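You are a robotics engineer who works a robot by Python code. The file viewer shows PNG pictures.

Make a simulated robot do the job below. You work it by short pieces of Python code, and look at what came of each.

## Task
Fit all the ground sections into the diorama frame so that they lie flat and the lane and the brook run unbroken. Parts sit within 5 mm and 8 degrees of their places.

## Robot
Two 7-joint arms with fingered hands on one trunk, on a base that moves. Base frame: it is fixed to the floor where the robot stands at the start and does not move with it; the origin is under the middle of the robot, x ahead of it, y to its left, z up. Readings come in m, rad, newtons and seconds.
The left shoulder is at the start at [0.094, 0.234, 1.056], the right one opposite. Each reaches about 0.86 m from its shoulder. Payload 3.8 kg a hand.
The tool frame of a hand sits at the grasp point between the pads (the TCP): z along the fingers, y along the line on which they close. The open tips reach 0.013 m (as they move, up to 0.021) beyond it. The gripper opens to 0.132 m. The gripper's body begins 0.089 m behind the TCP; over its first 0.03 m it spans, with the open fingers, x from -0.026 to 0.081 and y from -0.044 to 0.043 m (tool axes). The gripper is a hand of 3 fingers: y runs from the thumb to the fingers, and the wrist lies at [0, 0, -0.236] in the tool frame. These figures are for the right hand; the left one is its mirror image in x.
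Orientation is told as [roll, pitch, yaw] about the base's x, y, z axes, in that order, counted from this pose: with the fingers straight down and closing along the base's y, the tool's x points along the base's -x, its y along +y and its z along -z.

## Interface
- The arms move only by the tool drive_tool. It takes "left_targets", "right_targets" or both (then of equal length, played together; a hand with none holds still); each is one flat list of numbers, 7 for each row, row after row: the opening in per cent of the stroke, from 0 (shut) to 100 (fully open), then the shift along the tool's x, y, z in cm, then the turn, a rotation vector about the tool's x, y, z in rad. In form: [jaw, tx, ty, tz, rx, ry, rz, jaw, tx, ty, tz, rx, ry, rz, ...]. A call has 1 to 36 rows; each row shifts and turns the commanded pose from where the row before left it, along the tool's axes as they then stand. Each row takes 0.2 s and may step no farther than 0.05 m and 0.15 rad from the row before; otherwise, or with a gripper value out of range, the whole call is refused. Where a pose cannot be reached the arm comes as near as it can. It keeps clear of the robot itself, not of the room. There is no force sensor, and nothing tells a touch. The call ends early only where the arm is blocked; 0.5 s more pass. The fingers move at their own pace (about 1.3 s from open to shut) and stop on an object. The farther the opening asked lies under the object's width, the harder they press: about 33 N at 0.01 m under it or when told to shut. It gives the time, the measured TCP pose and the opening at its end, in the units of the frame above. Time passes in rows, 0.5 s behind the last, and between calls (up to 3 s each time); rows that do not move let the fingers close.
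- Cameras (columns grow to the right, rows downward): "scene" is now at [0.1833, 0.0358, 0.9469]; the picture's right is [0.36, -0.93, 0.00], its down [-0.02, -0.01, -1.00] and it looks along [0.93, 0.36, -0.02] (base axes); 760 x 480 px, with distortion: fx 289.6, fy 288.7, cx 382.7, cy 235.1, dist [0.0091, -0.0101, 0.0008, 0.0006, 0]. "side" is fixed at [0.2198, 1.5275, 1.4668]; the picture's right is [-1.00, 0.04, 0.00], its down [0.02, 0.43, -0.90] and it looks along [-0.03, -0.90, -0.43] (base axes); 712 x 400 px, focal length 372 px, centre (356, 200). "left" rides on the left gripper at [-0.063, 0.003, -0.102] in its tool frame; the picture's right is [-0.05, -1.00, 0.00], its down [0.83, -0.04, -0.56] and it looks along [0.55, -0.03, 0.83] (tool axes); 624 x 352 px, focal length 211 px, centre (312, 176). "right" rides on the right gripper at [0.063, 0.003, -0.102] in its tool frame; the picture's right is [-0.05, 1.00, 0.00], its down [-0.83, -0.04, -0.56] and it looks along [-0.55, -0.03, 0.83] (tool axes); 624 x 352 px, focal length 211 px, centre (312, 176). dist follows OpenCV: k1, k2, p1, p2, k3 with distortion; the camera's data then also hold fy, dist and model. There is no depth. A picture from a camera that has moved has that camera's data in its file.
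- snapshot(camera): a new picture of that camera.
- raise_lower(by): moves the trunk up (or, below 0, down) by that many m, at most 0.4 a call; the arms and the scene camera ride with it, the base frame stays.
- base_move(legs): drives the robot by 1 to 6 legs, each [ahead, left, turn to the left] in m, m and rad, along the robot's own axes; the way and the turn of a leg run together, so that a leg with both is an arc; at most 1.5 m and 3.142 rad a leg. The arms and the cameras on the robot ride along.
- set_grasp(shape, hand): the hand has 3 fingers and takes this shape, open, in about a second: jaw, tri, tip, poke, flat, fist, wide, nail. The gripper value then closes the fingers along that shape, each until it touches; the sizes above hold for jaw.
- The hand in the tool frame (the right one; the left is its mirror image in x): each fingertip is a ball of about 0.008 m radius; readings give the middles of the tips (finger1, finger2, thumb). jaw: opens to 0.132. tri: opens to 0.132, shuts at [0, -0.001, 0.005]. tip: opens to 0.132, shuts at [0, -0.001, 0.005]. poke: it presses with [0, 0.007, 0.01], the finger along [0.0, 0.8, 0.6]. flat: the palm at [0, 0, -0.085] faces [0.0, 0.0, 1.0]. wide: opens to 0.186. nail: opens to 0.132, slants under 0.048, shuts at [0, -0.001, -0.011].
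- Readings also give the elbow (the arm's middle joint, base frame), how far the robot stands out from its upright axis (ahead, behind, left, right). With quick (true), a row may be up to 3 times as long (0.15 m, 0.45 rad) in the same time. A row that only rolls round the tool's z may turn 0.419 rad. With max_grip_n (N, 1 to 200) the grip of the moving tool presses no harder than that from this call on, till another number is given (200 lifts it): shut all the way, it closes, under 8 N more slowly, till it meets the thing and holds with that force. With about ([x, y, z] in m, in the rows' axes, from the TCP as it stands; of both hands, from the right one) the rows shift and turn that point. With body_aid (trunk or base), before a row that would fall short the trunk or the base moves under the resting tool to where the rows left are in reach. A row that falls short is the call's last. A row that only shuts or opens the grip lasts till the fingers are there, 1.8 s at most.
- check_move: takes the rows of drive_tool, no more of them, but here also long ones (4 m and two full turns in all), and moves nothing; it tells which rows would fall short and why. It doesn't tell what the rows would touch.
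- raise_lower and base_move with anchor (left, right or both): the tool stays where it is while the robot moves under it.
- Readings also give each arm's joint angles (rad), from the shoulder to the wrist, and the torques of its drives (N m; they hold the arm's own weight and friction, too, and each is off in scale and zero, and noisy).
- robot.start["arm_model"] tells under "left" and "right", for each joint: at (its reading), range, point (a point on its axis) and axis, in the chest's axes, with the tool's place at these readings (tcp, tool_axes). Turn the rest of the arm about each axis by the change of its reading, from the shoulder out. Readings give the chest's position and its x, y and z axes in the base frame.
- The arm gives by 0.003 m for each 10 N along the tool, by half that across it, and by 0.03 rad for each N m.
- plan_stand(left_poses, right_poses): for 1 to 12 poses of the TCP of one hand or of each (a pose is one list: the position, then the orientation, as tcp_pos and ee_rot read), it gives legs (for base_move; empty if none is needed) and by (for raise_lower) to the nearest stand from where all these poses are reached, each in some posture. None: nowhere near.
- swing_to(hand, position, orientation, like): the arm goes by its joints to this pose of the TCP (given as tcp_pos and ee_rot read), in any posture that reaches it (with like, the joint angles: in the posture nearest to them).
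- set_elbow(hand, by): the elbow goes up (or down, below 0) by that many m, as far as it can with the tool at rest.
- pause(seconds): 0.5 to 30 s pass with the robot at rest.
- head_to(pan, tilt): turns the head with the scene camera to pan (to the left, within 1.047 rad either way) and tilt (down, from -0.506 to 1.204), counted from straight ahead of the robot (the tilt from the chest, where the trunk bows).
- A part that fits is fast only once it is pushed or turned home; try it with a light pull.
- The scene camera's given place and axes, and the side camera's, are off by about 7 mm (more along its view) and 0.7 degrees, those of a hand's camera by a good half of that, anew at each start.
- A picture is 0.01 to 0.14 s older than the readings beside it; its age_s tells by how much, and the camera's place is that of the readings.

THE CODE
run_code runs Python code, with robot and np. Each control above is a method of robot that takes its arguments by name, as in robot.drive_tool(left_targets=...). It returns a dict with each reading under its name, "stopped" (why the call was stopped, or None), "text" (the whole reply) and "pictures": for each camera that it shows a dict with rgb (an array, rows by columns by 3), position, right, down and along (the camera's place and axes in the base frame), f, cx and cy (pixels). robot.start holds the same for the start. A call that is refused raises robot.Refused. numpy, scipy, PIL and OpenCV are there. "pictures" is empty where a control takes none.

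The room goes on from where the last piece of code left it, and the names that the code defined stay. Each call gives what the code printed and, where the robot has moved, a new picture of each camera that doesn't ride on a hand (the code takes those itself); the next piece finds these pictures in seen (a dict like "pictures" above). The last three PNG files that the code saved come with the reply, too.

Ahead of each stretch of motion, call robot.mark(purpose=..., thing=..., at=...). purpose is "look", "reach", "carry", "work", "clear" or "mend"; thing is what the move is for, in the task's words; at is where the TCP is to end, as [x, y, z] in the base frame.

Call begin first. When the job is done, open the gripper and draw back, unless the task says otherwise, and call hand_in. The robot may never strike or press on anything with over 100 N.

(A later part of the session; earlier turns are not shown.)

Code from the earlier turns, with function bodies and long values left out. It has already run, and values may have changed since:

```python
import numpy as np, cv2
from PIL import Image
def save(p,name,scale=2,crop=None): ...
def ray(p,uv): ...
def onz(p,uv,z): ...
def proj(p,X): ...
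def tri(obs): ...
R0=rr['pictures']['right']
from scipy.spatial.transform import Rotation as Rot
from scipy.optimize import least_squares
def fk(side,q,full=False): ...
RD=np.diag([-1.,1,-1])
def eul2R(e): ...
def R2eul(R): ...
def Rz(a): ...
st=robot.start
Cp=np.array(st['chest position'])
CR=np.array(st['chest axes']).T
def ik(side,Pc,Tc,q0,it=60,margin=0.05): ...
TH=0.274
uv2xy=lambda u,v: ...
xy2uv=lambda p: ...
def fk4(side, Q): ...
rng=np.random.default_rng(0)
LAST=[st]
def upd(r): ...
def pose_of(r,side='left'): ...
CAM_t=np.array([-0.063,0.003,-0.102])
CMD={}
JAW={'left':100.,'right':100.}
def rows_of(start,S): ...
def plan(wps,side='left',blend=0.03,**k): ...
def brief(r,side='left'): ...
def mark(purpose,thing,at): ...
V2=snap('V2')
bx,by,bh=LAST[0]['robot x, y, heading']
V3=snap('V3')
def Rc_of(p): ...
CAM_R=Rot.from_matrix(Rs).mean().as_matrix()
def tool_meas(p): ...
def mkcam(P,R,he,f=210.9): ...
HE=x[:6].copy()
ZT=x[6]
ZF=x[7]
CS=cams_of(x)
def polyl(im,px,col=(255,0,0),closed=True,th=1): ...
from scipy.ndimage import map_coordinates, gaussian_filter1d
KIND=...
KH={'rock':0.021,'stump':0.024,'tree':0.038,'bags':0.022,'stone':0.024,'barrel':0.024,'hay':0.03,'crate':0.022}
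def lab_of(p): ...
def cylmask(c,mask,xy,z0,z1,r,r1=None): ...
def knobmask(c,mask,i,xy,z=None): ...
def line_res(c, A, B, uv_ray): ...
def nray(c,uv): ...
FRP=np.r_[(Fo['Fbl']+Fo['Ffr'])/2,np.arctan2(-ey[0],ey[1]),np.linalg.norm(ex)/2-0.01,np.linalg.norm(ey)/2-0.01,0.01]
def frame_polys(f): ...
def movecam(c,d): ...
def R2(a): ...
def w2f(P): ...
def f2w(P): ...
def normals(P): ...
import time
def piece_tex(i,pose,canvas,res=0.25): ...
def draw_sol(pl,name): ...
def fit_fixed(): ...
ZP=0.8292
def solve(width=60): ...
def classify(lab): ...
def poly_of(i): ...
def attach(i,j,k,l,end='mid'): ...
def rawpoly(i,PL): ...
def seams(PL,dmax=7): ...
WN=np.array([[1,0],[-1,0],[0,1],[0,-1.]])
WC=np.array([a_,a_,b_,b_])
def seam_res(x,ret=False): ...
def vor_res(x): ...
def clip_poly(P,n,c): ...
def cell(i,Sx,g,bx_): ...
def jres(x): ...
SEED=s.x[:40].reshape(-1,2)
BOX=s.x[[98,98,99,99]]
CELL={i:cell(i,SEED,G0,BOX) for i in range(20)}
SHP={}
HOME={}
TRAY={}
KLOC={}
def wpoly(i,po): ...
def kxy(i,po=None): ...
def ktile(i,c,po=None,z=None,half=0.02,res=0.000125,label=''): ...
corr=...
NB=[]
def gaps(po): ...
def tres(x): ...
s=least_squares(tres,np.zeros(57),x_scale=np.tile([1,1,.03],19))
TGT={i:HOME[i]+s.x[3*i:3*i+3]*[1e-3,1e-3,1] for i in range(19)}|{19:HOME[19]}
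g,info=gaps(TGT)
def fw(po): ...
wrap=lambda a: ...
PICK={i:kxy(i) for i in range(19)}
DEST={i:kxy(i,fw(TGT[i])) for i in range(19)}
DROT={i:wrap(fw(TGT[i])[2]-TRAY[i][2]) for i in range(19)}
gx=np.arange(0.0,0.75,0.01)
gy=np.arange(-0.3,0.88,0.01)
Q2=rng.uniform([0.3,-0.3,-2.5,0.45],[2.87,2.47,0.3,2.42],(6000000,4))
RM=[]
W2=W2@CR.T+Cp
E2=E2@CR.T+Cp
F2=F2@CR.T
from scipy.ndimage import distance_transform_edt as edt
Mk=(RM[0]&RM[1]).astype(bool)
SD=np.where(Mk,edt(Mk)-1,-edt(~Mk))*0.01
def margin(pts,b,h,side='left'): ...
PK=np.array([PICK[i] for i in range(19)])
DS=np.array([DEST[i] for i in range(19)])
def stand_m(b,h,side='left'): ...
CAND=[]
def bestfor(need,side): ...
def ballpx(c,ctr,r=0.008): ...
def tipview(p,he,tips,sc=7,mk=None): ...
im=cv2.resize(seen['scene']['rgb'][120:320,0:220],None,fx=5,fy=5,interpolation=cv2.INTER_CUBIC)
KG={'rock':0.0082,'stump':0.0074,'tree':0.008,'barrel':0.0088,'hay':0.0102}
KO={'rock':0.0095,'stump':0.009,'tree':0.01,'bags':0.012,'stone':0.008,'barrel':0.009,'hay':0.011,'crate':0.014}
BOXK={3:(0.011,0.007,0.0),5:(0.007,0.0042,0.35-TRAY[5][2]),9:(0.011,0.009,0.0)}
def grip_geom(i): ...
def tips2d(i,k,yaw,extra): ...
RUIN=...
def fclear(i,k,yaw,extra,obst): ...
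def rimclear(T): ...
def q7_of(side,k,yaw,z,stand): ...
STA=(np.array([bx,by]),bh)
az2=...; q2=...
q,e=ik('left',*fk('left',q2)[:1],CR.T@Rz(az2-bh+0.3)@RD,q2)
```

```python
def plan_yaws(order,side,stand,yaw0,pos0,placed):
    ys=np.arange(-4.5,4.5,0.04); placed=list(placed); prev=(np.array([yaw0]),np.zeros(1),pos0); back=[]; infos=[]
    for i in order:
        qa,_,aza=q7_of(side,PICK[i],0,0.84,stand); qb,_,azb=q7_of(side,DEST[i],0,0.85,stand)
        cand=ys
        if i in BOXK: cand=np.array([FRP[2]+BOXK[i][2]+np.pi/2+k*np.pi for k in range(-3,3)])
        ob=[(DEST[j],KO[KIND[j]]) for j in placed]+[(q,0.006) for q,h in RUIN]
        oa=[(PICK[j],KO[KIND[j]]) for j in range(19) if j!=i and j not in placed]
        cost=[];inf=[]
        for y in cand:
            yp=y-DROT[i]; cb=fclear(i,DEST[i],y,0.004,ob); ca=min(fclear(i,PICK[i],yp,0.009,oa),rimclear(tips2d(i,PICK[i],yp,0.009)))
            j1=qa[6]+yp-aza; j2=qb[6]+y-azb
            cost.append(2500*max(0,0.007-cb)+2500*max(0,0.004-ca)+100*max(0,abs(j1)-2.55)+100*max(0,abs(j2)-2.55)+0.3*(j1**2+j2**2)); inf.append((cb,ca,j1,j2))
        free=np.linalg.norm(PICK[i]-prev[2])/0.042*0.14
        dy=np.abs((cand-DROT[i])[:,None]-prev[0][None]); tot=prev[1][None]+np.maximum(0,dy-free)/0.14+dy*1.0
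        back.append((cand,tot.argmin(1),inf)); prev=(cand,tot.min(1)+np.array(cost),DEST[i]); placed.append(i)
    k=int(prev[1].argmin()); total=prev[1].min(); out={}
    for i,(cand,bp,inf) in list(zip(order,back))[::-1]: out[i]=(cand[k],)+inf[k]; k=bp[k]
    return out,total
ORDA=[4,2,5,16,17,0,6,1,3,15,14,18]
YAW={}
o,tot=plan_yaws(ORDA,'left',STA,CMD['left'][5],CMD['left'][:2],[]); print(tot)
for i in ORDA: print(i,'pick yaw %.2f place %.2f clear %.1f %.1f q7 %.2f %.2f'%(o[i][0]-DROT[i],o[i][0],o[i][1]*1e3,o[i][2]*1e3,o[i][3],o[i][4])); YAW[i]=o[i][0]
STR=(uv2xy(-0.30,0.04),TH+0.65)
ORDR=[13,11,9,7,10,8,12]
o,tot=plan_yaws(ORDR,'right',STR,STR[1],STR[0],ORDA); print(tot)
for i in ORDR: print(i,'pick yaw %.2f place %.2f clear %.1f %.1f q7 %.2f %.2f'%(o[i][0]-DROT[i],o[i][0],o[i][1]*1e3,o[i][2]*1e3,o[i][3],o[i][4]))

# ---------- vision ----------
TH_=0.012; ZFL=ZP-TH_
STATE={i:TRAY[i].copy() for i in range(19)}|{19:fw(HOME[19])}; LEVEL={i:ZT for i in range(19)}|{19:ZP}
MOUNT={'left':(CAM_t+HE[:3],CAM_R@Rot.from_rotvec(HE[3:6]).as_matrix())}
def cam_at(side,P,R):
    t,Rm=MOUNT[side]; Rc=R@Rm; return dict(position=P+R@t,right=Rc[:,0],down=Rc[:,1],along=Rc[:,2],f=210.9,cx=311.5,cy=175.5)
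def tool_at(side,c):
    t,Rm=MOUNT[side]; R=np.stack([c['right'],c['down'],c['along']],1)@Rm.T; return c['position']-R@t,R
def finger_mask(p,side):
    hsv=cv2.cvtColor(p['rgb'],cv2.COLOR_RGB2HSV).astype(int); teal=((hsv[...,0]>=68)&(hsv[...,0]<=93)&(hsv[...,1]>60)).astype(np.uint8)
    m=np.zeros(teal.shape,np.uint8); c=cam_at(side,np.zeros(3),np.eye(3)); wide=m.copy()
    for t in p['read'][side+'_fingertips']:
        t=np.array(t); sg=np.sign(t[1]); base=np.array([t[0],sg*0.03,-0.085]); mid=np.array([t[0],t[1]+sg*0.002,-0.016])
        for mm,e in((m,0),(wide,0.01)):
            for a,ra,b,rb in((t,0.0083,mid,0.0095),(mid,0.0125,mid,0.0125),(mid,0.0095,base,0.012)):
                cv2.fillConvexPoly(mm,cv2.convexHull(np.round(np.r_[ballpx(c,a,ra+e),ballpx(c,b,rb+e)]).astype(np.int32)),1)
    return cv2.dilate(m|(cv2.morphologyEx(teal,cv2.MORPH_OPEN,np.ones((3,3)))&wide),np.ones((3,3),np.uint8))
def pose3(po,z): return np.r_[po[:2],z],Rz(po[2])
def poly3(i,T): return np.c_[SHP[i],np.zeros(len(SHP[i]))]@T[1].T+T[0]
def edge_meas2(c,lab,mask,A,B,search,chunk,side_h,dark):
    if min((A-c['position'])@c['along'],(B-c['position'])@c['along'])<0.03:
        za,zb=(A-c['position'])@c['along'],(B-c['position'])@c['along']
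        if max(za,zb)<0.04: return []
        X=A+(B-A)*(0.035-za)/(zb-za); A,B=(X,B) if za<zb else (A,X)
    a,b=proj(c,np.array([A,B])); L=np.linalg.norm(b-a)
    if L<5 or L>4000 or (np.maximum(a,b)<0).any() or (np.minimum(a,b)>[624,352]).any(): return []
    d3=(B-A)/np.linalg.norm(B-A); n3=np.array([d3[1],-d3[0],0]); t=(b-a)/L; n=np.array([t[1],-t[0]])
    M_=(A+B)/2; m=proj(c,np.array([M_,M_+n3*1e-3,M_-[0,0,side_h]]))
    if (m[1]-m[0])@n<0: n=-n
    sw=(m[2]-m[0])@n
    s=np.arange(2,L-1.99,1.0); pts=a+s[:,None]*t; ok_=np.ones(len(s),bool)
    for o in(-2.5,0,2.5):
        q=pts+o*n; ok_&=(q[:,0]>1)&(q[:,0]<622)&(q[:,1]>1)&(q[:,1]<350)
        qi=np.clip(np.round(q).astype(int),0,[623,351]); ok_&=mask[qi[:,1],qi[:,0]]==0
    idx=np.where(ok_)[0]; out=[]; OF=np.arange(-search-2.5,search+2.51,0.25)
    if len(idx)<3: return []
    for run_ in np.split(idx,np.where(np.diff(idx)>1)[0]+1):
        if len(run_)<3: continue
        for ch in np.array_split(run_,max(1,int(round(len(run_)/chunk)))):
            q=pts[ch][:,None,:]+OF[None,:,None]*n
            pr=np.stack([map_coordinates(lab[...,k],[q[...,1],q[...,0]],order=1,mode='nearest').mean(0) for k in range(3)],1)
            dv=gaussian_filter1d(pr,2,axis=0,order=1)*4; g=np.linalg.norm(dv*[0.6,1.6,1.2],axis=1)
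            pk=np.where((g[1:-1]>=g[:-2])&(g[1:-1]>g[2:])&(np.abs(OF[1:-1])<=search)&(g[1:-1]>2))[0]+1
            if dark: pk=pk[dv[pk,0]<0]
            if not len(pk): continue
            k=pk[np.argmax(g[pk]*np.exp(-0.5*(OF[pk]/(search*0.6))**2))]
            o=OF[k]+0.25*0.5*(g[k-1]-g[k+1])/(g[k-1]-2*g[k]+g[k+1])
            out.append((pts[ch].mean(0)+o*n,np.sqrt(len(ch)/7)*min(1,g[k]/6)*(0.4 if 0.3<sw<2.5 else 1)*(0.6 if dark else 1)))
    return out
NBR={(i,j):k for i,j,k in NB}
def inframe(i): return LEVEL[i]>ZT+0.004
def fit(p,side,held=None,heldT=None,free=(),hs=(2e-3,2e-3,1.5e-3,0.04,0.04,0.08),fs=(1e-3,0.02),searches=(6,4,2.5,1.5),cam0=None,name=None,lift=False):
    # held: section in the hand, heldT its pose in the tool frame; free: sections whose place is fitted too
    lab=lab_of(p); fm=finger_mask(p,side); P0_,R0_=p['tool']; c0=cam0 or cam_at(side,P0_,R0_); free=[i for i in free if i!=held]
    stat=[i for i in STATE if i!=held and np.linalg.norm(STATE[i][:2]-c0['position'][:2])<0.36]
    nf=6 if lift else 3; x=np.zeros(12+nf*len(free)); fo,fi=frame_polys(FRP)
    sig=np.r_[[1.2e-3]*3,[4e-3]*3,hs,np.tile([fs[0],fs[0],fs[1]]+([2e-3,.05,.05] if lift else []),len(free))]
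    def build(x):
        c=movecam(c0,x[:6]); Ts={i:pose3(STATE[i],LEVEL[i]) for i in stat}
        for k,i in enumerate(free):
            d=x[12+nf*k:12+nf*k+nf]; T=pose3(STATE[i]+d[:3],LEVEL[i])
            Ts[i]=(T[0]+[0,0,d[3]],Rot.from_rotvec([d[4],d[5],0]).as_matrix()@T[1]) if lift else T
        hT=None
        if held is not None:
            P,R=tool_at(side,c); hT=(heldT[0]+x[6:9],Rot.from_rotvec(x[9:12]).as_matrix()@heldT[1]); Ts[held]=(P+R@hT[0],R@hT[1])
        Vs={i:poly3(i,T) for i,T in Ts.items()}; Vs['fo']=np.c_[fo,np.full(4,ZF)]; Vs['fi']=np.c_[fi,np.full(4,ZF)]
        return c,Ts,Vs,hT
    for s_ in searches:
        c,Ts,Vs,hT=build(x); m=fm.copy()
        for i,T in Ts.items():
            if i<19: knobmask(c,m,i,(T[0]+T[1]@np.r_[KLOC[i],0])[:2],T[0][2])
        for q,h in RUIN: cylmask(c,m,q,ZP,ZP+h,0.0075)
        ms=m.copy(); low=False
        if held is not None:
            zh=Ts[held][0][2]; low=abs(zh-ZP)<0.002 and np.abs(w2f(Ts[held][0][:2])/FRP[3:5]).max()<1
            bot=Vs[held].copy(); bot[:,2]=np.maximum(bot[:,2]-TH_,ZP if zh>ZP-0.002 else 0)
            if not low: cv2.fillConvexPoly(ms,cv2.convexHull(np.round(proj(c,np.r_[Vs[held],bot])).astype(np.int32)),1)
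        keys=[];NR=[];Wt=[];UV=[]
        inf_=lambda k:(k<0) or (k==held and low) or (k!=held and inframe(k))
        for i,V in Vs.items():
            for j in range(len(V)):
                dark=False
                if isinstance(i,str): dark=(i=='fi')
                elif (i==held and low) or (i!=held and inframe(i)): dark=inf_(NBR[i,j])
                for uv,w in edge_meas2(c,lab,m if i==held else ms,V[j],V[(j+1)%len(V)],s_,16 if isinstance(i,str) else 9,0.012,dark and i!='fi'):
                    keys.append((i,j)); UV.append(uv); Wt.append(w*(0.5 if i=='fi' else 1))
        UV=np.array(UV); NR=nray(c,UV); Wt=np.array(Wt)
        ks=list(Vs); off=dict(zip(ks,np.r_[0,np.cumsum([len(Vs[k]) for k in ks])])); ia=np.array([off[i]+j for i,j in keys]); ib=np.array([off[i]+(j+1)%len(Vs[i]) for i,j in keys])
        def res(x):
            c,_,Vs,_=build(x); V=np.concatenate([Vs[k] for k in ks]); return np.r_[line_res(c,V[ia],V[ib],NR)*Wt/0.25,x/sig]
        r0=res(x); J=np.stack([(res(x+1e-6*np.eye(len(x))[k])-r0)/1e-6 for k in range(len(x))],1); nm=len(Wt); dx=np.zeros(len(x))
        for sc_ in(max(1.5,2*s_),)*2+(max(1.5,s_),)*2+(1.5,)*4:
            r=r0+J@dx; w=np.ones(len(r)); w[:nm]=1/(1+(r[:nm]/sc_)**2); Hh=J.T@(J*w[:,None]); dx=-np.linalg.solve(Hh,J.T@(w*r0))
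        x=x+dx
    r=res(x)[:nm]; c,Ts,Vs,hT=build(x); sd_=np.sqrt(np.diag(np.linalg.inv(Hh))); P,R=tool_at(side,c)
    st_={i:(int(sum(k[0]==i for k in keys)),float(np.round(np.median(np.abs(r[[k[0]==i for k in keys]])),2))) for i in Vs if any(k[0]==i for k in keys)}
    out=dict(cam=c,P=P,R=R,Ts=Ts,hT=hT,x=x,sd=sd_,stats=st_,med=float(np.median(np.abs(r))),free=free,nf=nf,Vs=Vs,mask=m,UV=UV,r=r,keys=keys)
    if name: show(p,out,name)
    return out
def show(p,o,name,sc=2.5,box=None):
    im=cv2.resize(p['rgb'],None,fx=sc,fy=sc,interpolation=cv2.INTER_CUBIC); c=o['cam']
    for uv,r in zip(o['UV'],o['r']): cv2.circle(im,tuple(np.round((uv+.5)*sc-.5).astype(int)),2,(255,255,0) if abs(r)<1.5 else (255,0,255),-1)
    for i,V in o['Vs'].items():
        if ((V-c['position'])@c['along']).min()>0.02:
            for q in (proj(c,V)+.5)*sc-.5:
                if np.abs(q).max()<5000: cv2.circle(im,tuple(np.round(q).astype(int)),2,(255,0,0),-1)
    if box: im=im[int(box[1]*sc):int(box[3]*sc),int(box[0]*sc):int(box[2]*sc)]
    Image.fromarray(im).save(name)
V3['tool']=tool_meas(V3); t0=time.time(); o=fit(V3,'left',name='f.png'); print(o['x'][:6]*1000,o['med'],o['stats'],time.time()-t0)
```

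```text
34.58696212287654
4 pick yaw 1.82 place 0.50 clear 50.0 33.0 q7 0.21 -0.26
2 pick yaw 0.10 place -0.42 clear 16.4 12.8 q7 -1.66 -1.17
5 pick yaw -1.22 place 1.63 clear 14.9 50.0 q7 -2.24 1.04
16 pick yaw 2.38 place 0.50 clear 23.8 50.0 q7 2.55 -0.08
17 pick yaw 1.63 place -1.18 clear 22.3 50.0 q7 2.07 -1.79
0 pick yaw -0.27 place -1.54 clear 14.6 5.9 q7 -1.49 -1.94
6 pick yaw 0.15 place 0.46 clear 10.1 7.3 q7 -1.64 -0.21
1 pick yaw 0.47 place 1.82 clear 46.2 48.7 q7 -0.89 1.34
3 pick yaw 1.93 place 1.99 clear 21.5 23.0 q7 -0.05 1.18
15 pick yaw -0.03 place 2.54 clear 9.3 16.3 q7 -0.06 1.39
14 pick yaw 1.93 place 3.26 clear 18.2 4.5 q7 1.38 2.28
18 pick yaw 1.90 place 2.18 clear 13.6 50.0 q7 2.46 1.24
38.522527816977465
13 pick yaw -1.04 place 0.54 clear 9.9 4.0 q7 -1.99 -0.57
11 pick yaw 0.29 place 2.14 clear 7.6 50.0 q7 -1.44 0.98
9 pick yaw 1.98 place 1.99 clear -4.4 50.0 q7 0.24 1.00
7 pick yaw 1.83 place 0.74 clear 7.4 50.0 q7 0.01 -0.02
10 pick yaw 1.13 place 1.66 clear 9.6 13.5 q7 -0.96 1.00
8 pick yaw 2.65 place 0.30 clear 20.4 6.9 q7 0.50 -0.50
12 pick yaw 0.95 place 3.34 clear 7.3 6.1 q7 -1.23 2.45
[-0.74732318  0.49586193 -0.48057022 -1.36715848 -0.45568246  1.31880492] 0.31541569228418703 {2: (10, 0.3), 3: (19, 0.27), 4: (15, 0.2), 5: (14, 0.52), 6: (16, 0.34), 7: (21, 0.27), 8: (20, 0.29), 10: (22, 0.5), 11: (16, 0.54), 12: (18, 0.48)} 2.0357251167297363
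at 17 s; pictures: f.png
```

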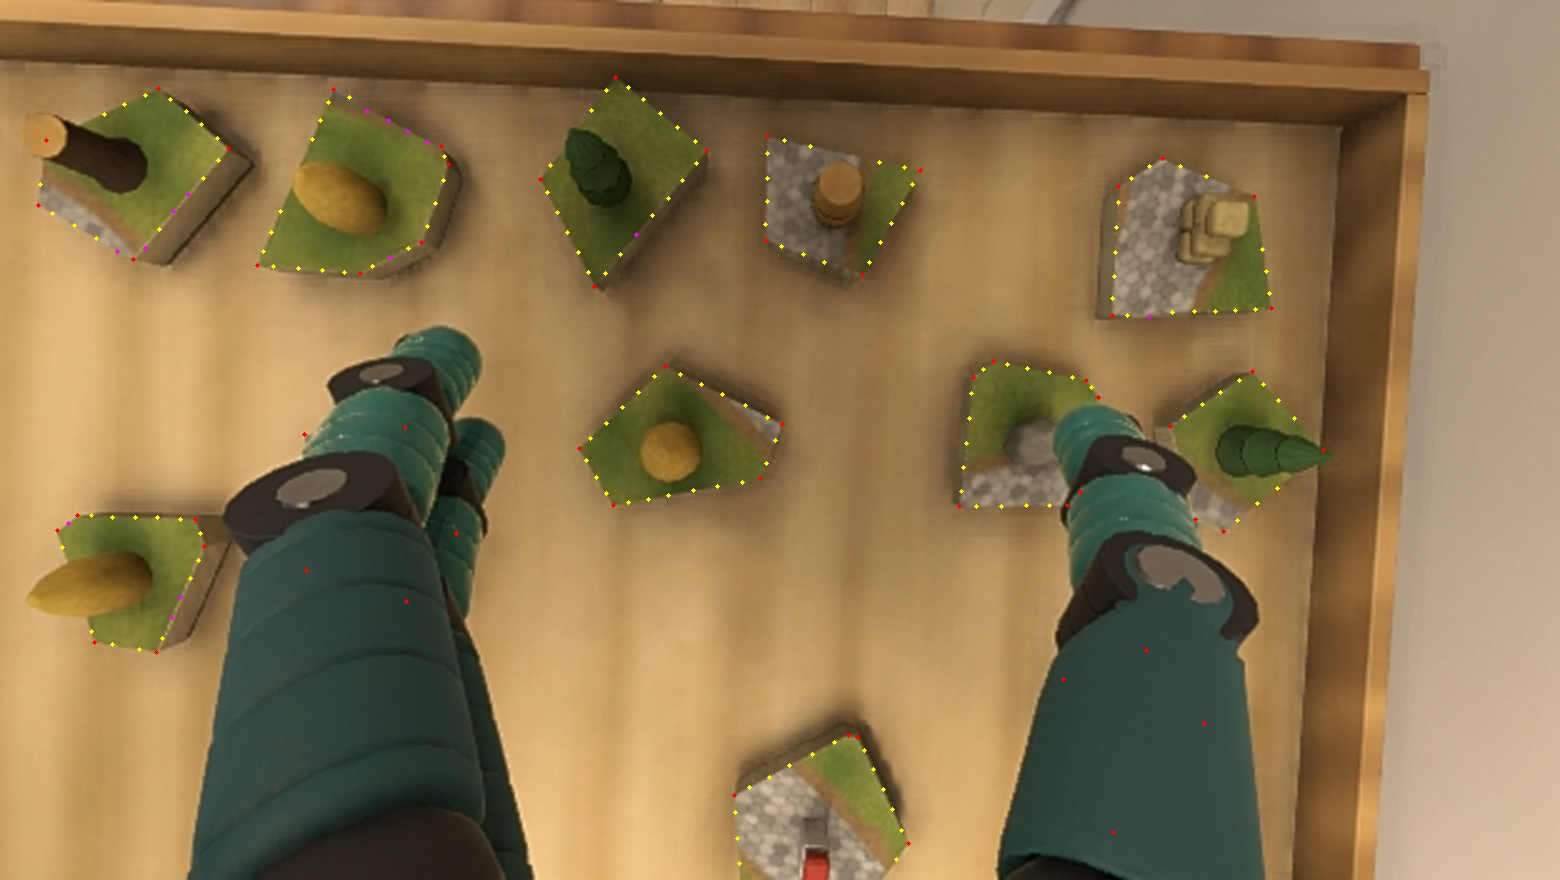

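```python
NOM={'left':(CAM_t,CAM_R),'right':(CAM_t*[-1,1,1],None)}
Pq,Rq=pose_of(st,'right'); NOM['right']=(NOM['right'][0],np.diag([-1.,1,1])@CAM_R@np.diag([-1.,1,1])); print(Rot.from_matrix(NOM['right'][1].T@Rq.T@Rc_of(R0)).as_rotvec())
SIDE='left'; PICS=[]
def run(S,**k):
    r=upd(robot.drive_tool(**{SIDE+'_targets':rows_of(CMD[SIDE],S)},**k))
    CMD[SIDE]=S[-1,:6].copy(); JAW[SIDE]=S[-1,6]; brief(r,SIDE)
    if r['stopped'] or 'short' in r['text'] or 'measured one' in r['text']:
        print(r['text']); raise RuntimeError('move cut short')
    return r
def chk(S,must=True):
    r=robot.check_move(**{SIDE+'_targets':rows_of(CMD[SIDE],S)}); ok_='every row is in reach' in r['text']
    if not ok_:
        print(r['text'])
        if must: raise RuntimeError('out of reach')
    return ok_
def snap(tag):
    p=dict(robot.snapshot(camera=SIDE)['pictures'][SIDE]); p['tag']=tag; p['read']=LAST[0]; p['cmd']=CMD[SIDE].copy(); p['side']=SIDE
    t,Rm=NOM[SIDE]; P,R=pose_of(LAST[0],SIDE); R=Rot.from_matrix([R,Rc_of(p)@Rm.T]).mean().as_matrix(); p['tool']=((P+p['position']-R@t)/2,R)
    PICS.append(p); return p
pct=lambda o:float(np.clip(o/0.1318*100,0,100))
GH={'rock':0.0105,'stump':0.0125,'tree':0.012,'barrel':0.0115,'hay':0.011,'bags':0.011,'stone':0.012,'crate':0.0115}
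def grasp_pose(i,yaw):
    k=kxy(i,STATE[i]); d=grip_geom(i)[2]
    return np.r_[k-d*np.array([-np.sin(yaw),np.cos(yaw)]),LEVEL[i]+GH[KIND[i]]+0.0045,0,0,yaw]
def open_for(i): return pct(grip_geom(i)[3]+0.019)
def hover_z(i): return LEVEL[i]+max(KH[KIND[i]],0.024)+0.013+0.004
def report(o,p):
    print('fit med %.2f'%o['med'],'vision-read',((o['P']-p['tool'][0])*1e3).round(1),'vision-cmd',((o['P']-p['cmd'][:3])*1e3).round(1),(Rot.from_matrix(o['R']@eul2R(p['cmd'][3:]).T).as_rotvec()*1e3).round(0),o['stats'])
def corrected(target,p,o):
    # command that brings the tool (as the picture places it) to the target pose
    P=target[:3]-(o['P']-p['cmd'][:3]); dR=o['R']@eul2R(p['cmd'][3:]).T; e=R2eul(dR.T@eul2R(target[3:6])); e[2]=target[5]+wrap(e[2]-target[5]); return np.r_[P,e]
i=4; g=grasp_pose(i,YAW[i]-DROT[i]); hv=g.copy(); hv[2]=hover_z(i); up=hv.copy(); up[2]=0.895
S=plan([np.r_[up,open_for(i)],np.r_[hv,open_for(i)]],blend=0.03); print(len(S)); chk(S)
mark('reach','ground section',g); r=run(S)
p=snap('pick4'); o=fit(p,SIDE,free=[i],name='f.png'); report(o,p); print(o['x'][12:]*1000,r['left_fingertips'])
Image.fromarray(np.hstack([ktile(i,o['cam']|{'rgb':p['rgb']},STATE[i]+o['x'][12:15]),cv2.resize(o['mask']*255,(568,320))[...,None].repeat(3,2)])).save('k.png')
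```

```text
[ 0.00119712 -0.00078898 -0.00047187]
6
t 18.5 stopped None tcp [0.8013, 0.5466, 0.8626] [0.002, 0.002, 1.815] err mm [-1.5  0.5  0.3] rot [-0.002  0.001 -0.001] open 0.0399 q [1.545, 2.14, -1.45, 1.403, -1.107, 1.319, 0.213]
fit med 0.50 vision-read [-0.2 -0.4 -0.3] vision-cmd [-2.6 -0.7  0.1] [-4.  2.  0.] {0: (6, 0.6), 1: (8, 0.45), 2: (18, 0.32), 3: (24, 0.52), 4: (20, 0.22), 5: (2, 0.42), 6: (15, 0.69), 7: (20, 0.77), 8: (13, 0.17), 9: (15, 0.82), 'fo': (9, 0.32), 'fi': (5, 0.21)}
[ 0.12657856 -0.03230282  0.13629984] [[-0.0118, 0.0244, 0.006], [0.012, 0.0252, 0.0058], [-0.0003, -0.0341, 0.0046]]
at 19 s; pictures: scene, side, f.png, k.png
```

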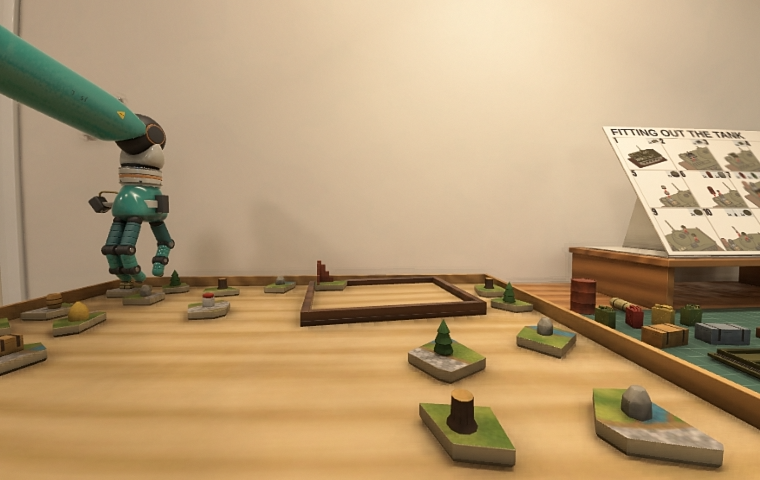

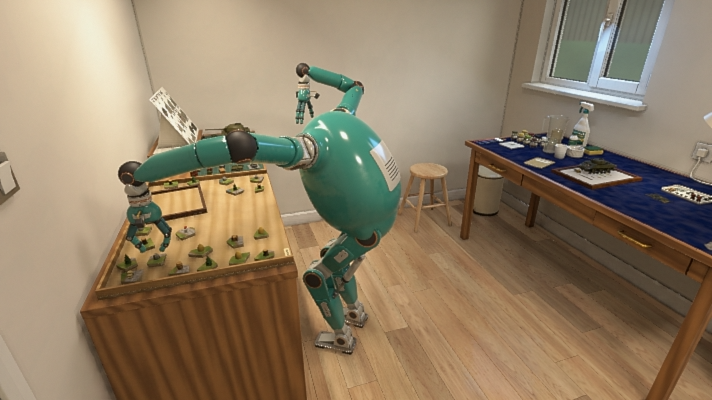

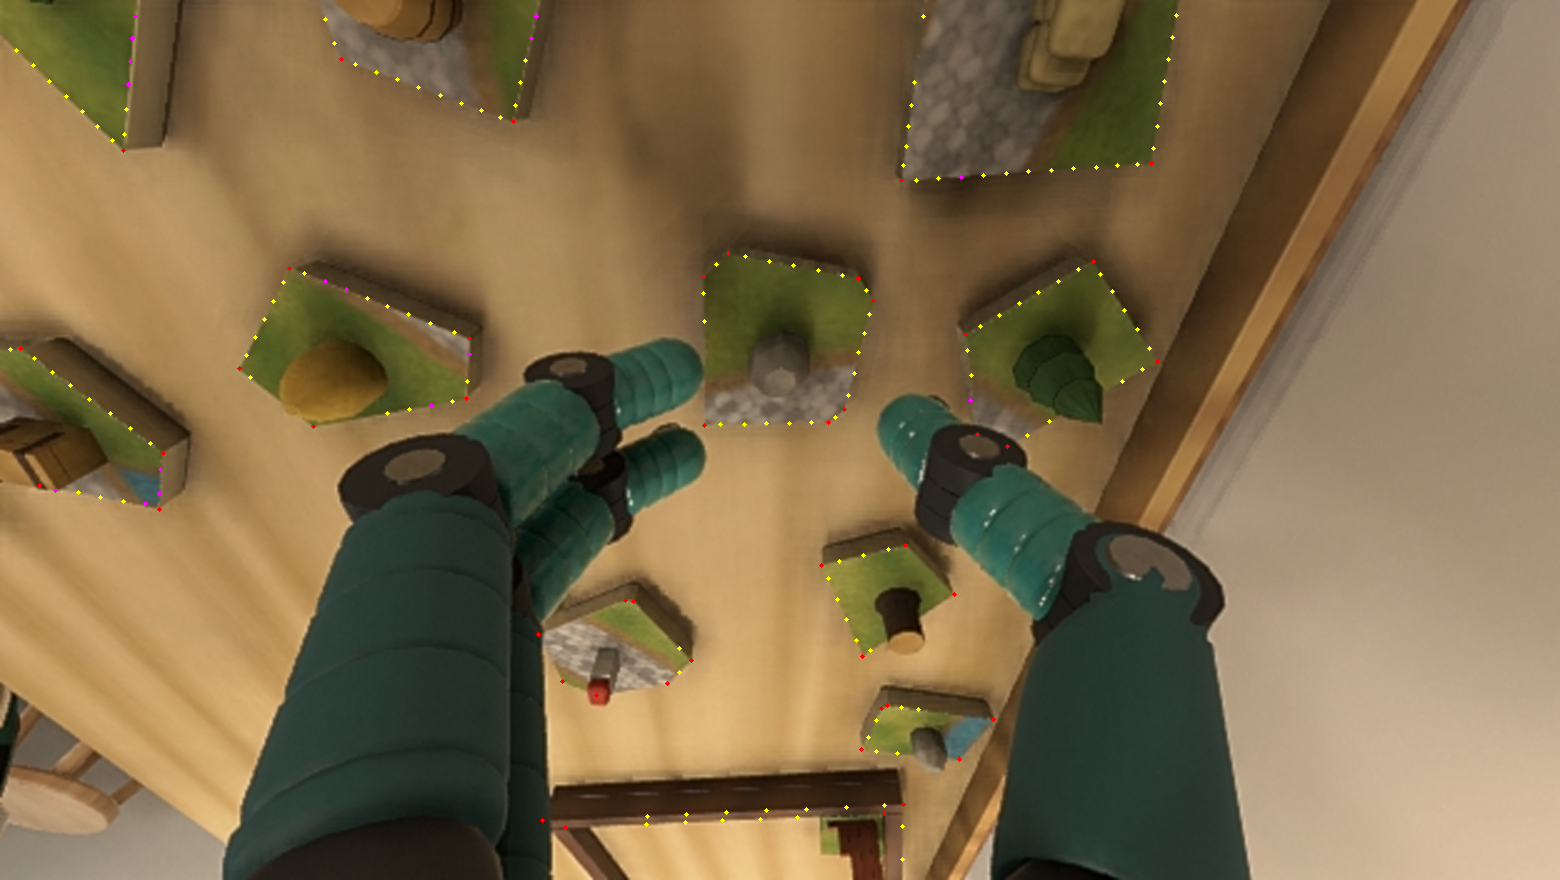

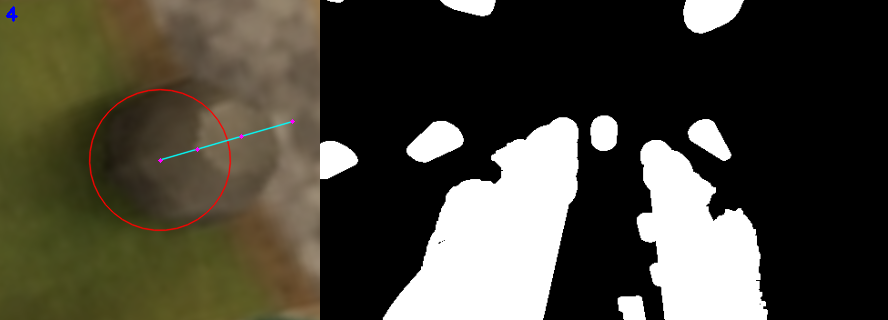

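```python
c=cam_at('left',np.zeros(3),np.eye(3))
def onx(c,uv,x):
    d=ray(c,uv)[0]; return c['position']+d*(x-c['position'][0])/d[0]
for nm,uv,x_ in(('f dip',(569,368),-0.0225),('f pip',(415,463),-0.0235),('t dip',(976,446),-0.0105),('t pip',(1150,560),-0.0115),('open f dip',(381,374),-0.0225),('open f pip',(313,488),-0.0235)):
    print(nm,(onx(c,q(*uv) if callable(q) else ((uv[0]+.5)/2.5-.5,(uv[1]+.5)/2.5-.5),x_)*1000).round(1))
save(seen['scene'],'a.png',7,(70,170,230,320))
p2=snap('pick4b'); print(LAST[0]['left_opening']); save(p2,'b.png',2)
```

```text
f dip [-22.5  36.1 -19.4]
f pip [-23.5  44.8 -48.8]
t dip [-10.5 -37.1 -19.5]
t pip [-11.5 -52.7 -48.1]
open f dip [-22.5  64.2 -24.7]
open f pip [-23.5  53.1 -54.2]
0.0399
at 19 s; pictures: a.png, b.png
```

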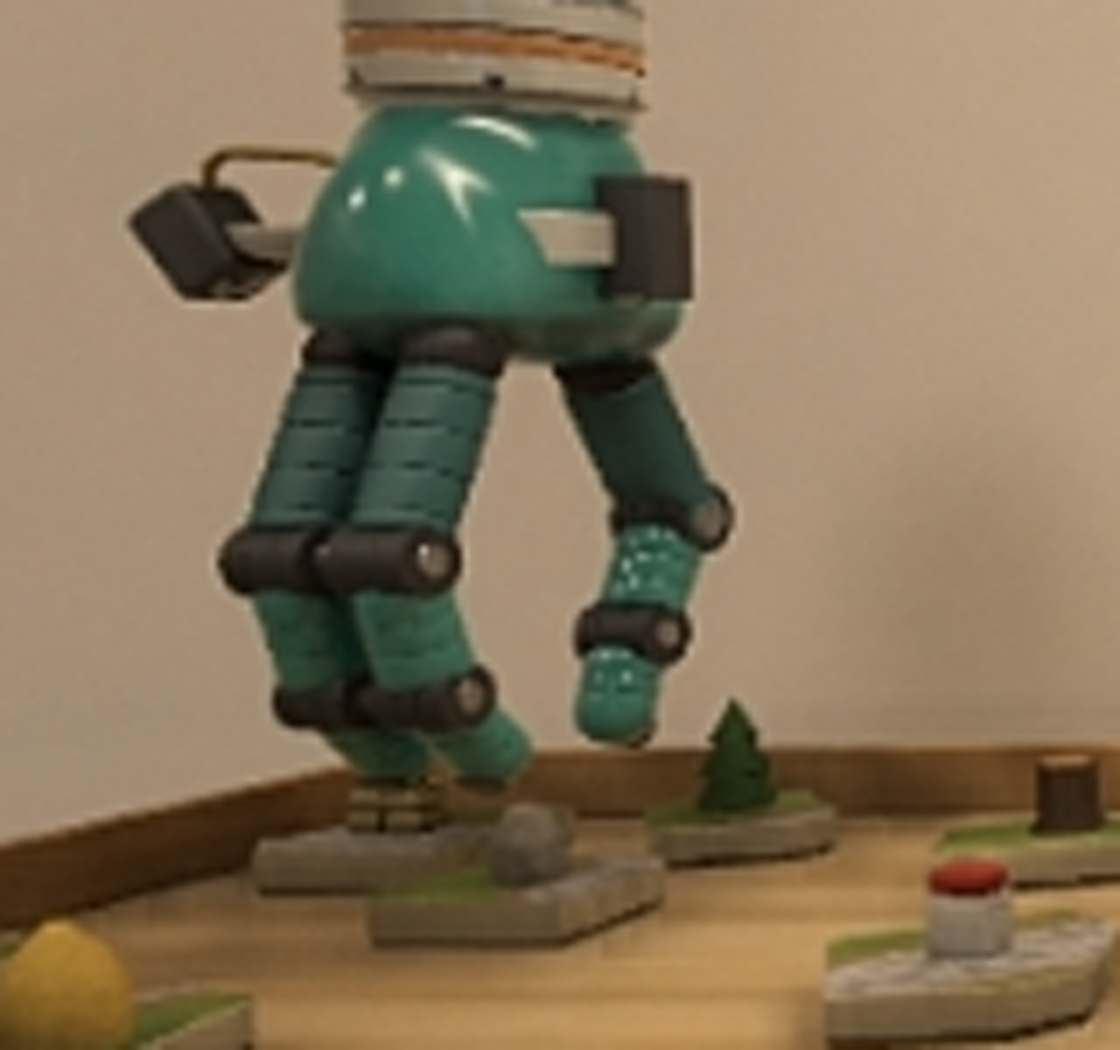

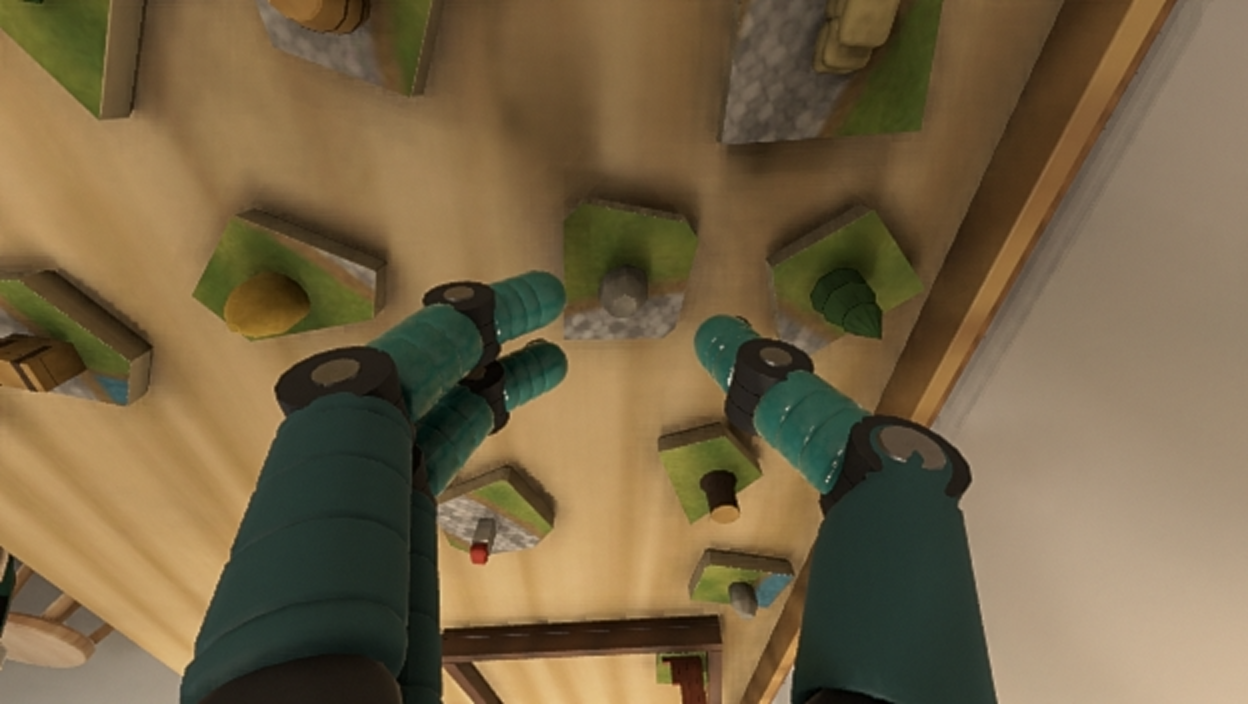

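```python
r=robot.check_move(left_targets=[JAW['left'],0,0,0,0,0,0]); print(r['text'],JAW)
r=robot.snapshot(camera='left'); print({k:v for k,v in r.items() if k!='pictures'})
c=cam_at('left',np.zeros(3),np.eye(3)); im=tipview(r['pictures']['left'],HE,LAST[0]['left_fingertips'],6); Image.fromarray(im[110*6:230*6,200*6:440*6]).save('z.png')
```

```text
every row is in reach
left fingertips at the last pose, as now bent (base frame): [[0.776, 0.552, 0.857], [0.782, 0.528, 0.857], [0.83, 0.553, 0.858]] {'left': np.float64(22.06601994562233), 'right': np.float64(100.0)}
{'stopped': None, 'text': 'taken', 'taken': ''}
at 19 s; pictures: scene, side, z.png
```

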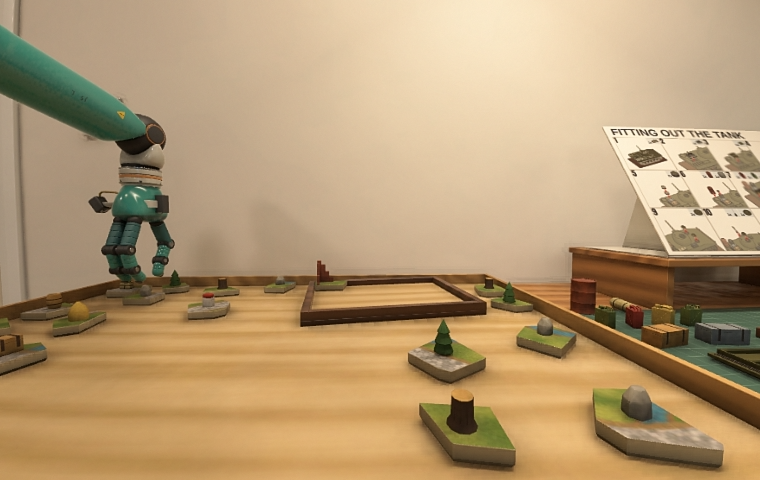

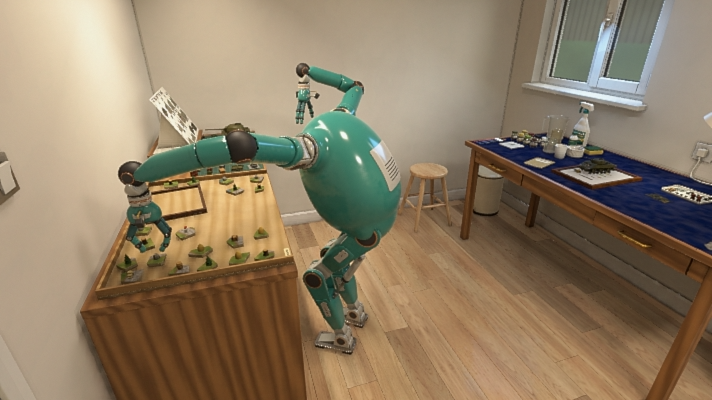

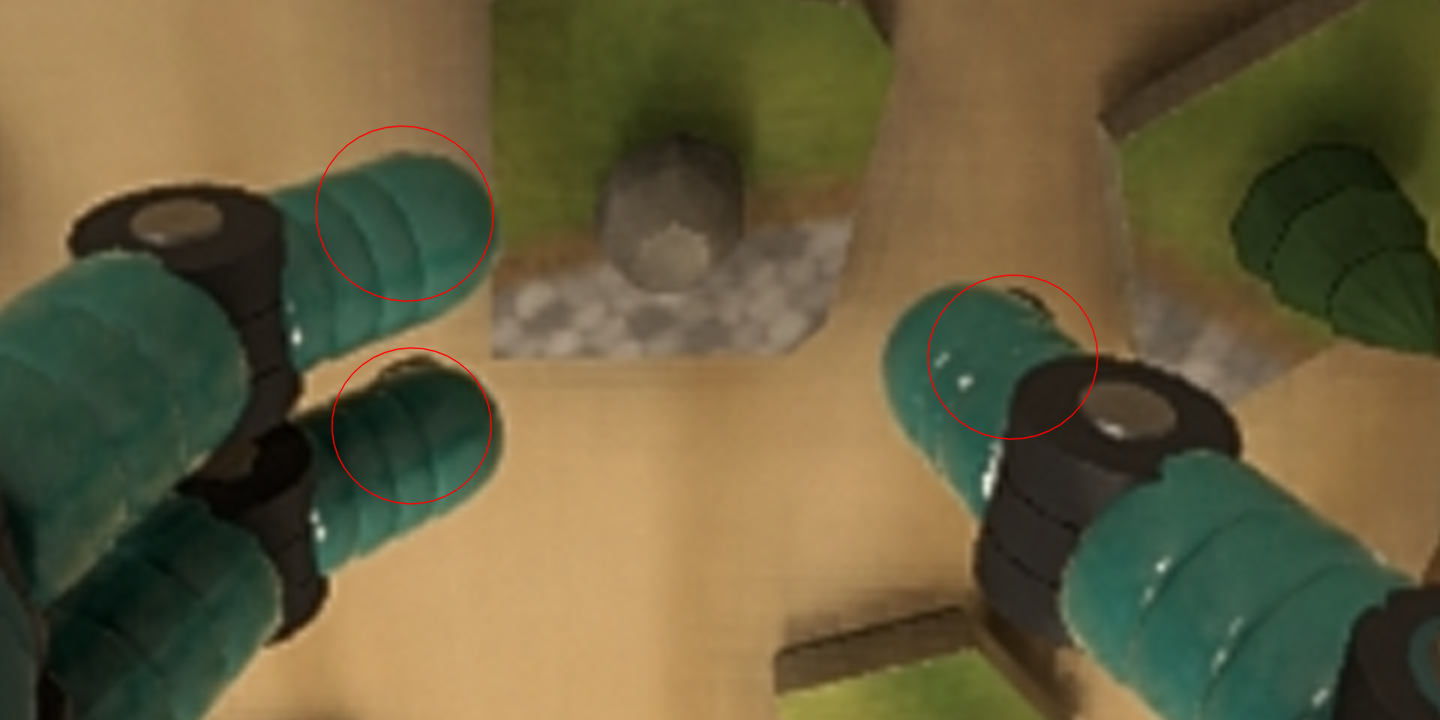

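```python
STATE[i]=STATE[i]+o['x'][12:15]
g=corrected(grasp_pose(i,YAW[i]-DROT[i]),p,o)
S=plan([np.r_[g,JAW[SIDE]]],vmax=0.014); S=np.r_[S,[np.r_[g,0]]]; print(len(S))
r=run(S,max_grip_n=10); print(r['left_fingertips'])
p=snap('grip4'); o=fit(p,SIDE,free=[i],fs=(2e-3,0.08),lift=True,name='f.png'); report(o,p); print((o['x'][12:]*1000).round(1),(o['sd'][12:]*1000).round(1))
save(robot.snapshot(camera='scene')['pictures']['scene'],'a.png',8,(90,220,210,320))
```

```text
5
t 21.3 stopped None tcp [0.804, 0.5473, 0.8365] [0.002, 0.0, 1.815] err mm [-1.6  0.6  0.3] rot [-0.005  0.004 -0.001] open 0.0069 q [1.515, 2.112, -1.494, 1.4, -1.089, 1.246, 0.204]
[[-0.0115, 0.0098, 0.0058], [0.0125, 0.015, 0.0049], [0.0002, -0.0134, 0.0062]]
fit med 0.50 vision-read [-0.9  0.3  0.1] vision-cmd [-3.3 -0.3  1.2] [-6.  4.  1.] {0: (4, 0.54), 1: (5, 0.2), 2: (22, 0.63), 3: (27, 0.34), 4: (12, 0.18), 6: (17, 0.6), 7: (23, 0.54), 9: (8, 0.84), 'fo': (8, 0.55)}
[ -0.6  -1.  -24.2  -0.    9.2  12.4] [ 0.1  0.2 11.1  0.6 38.5 26.9]
at 21 s; pictures: scene, side, f.png, a.png
```

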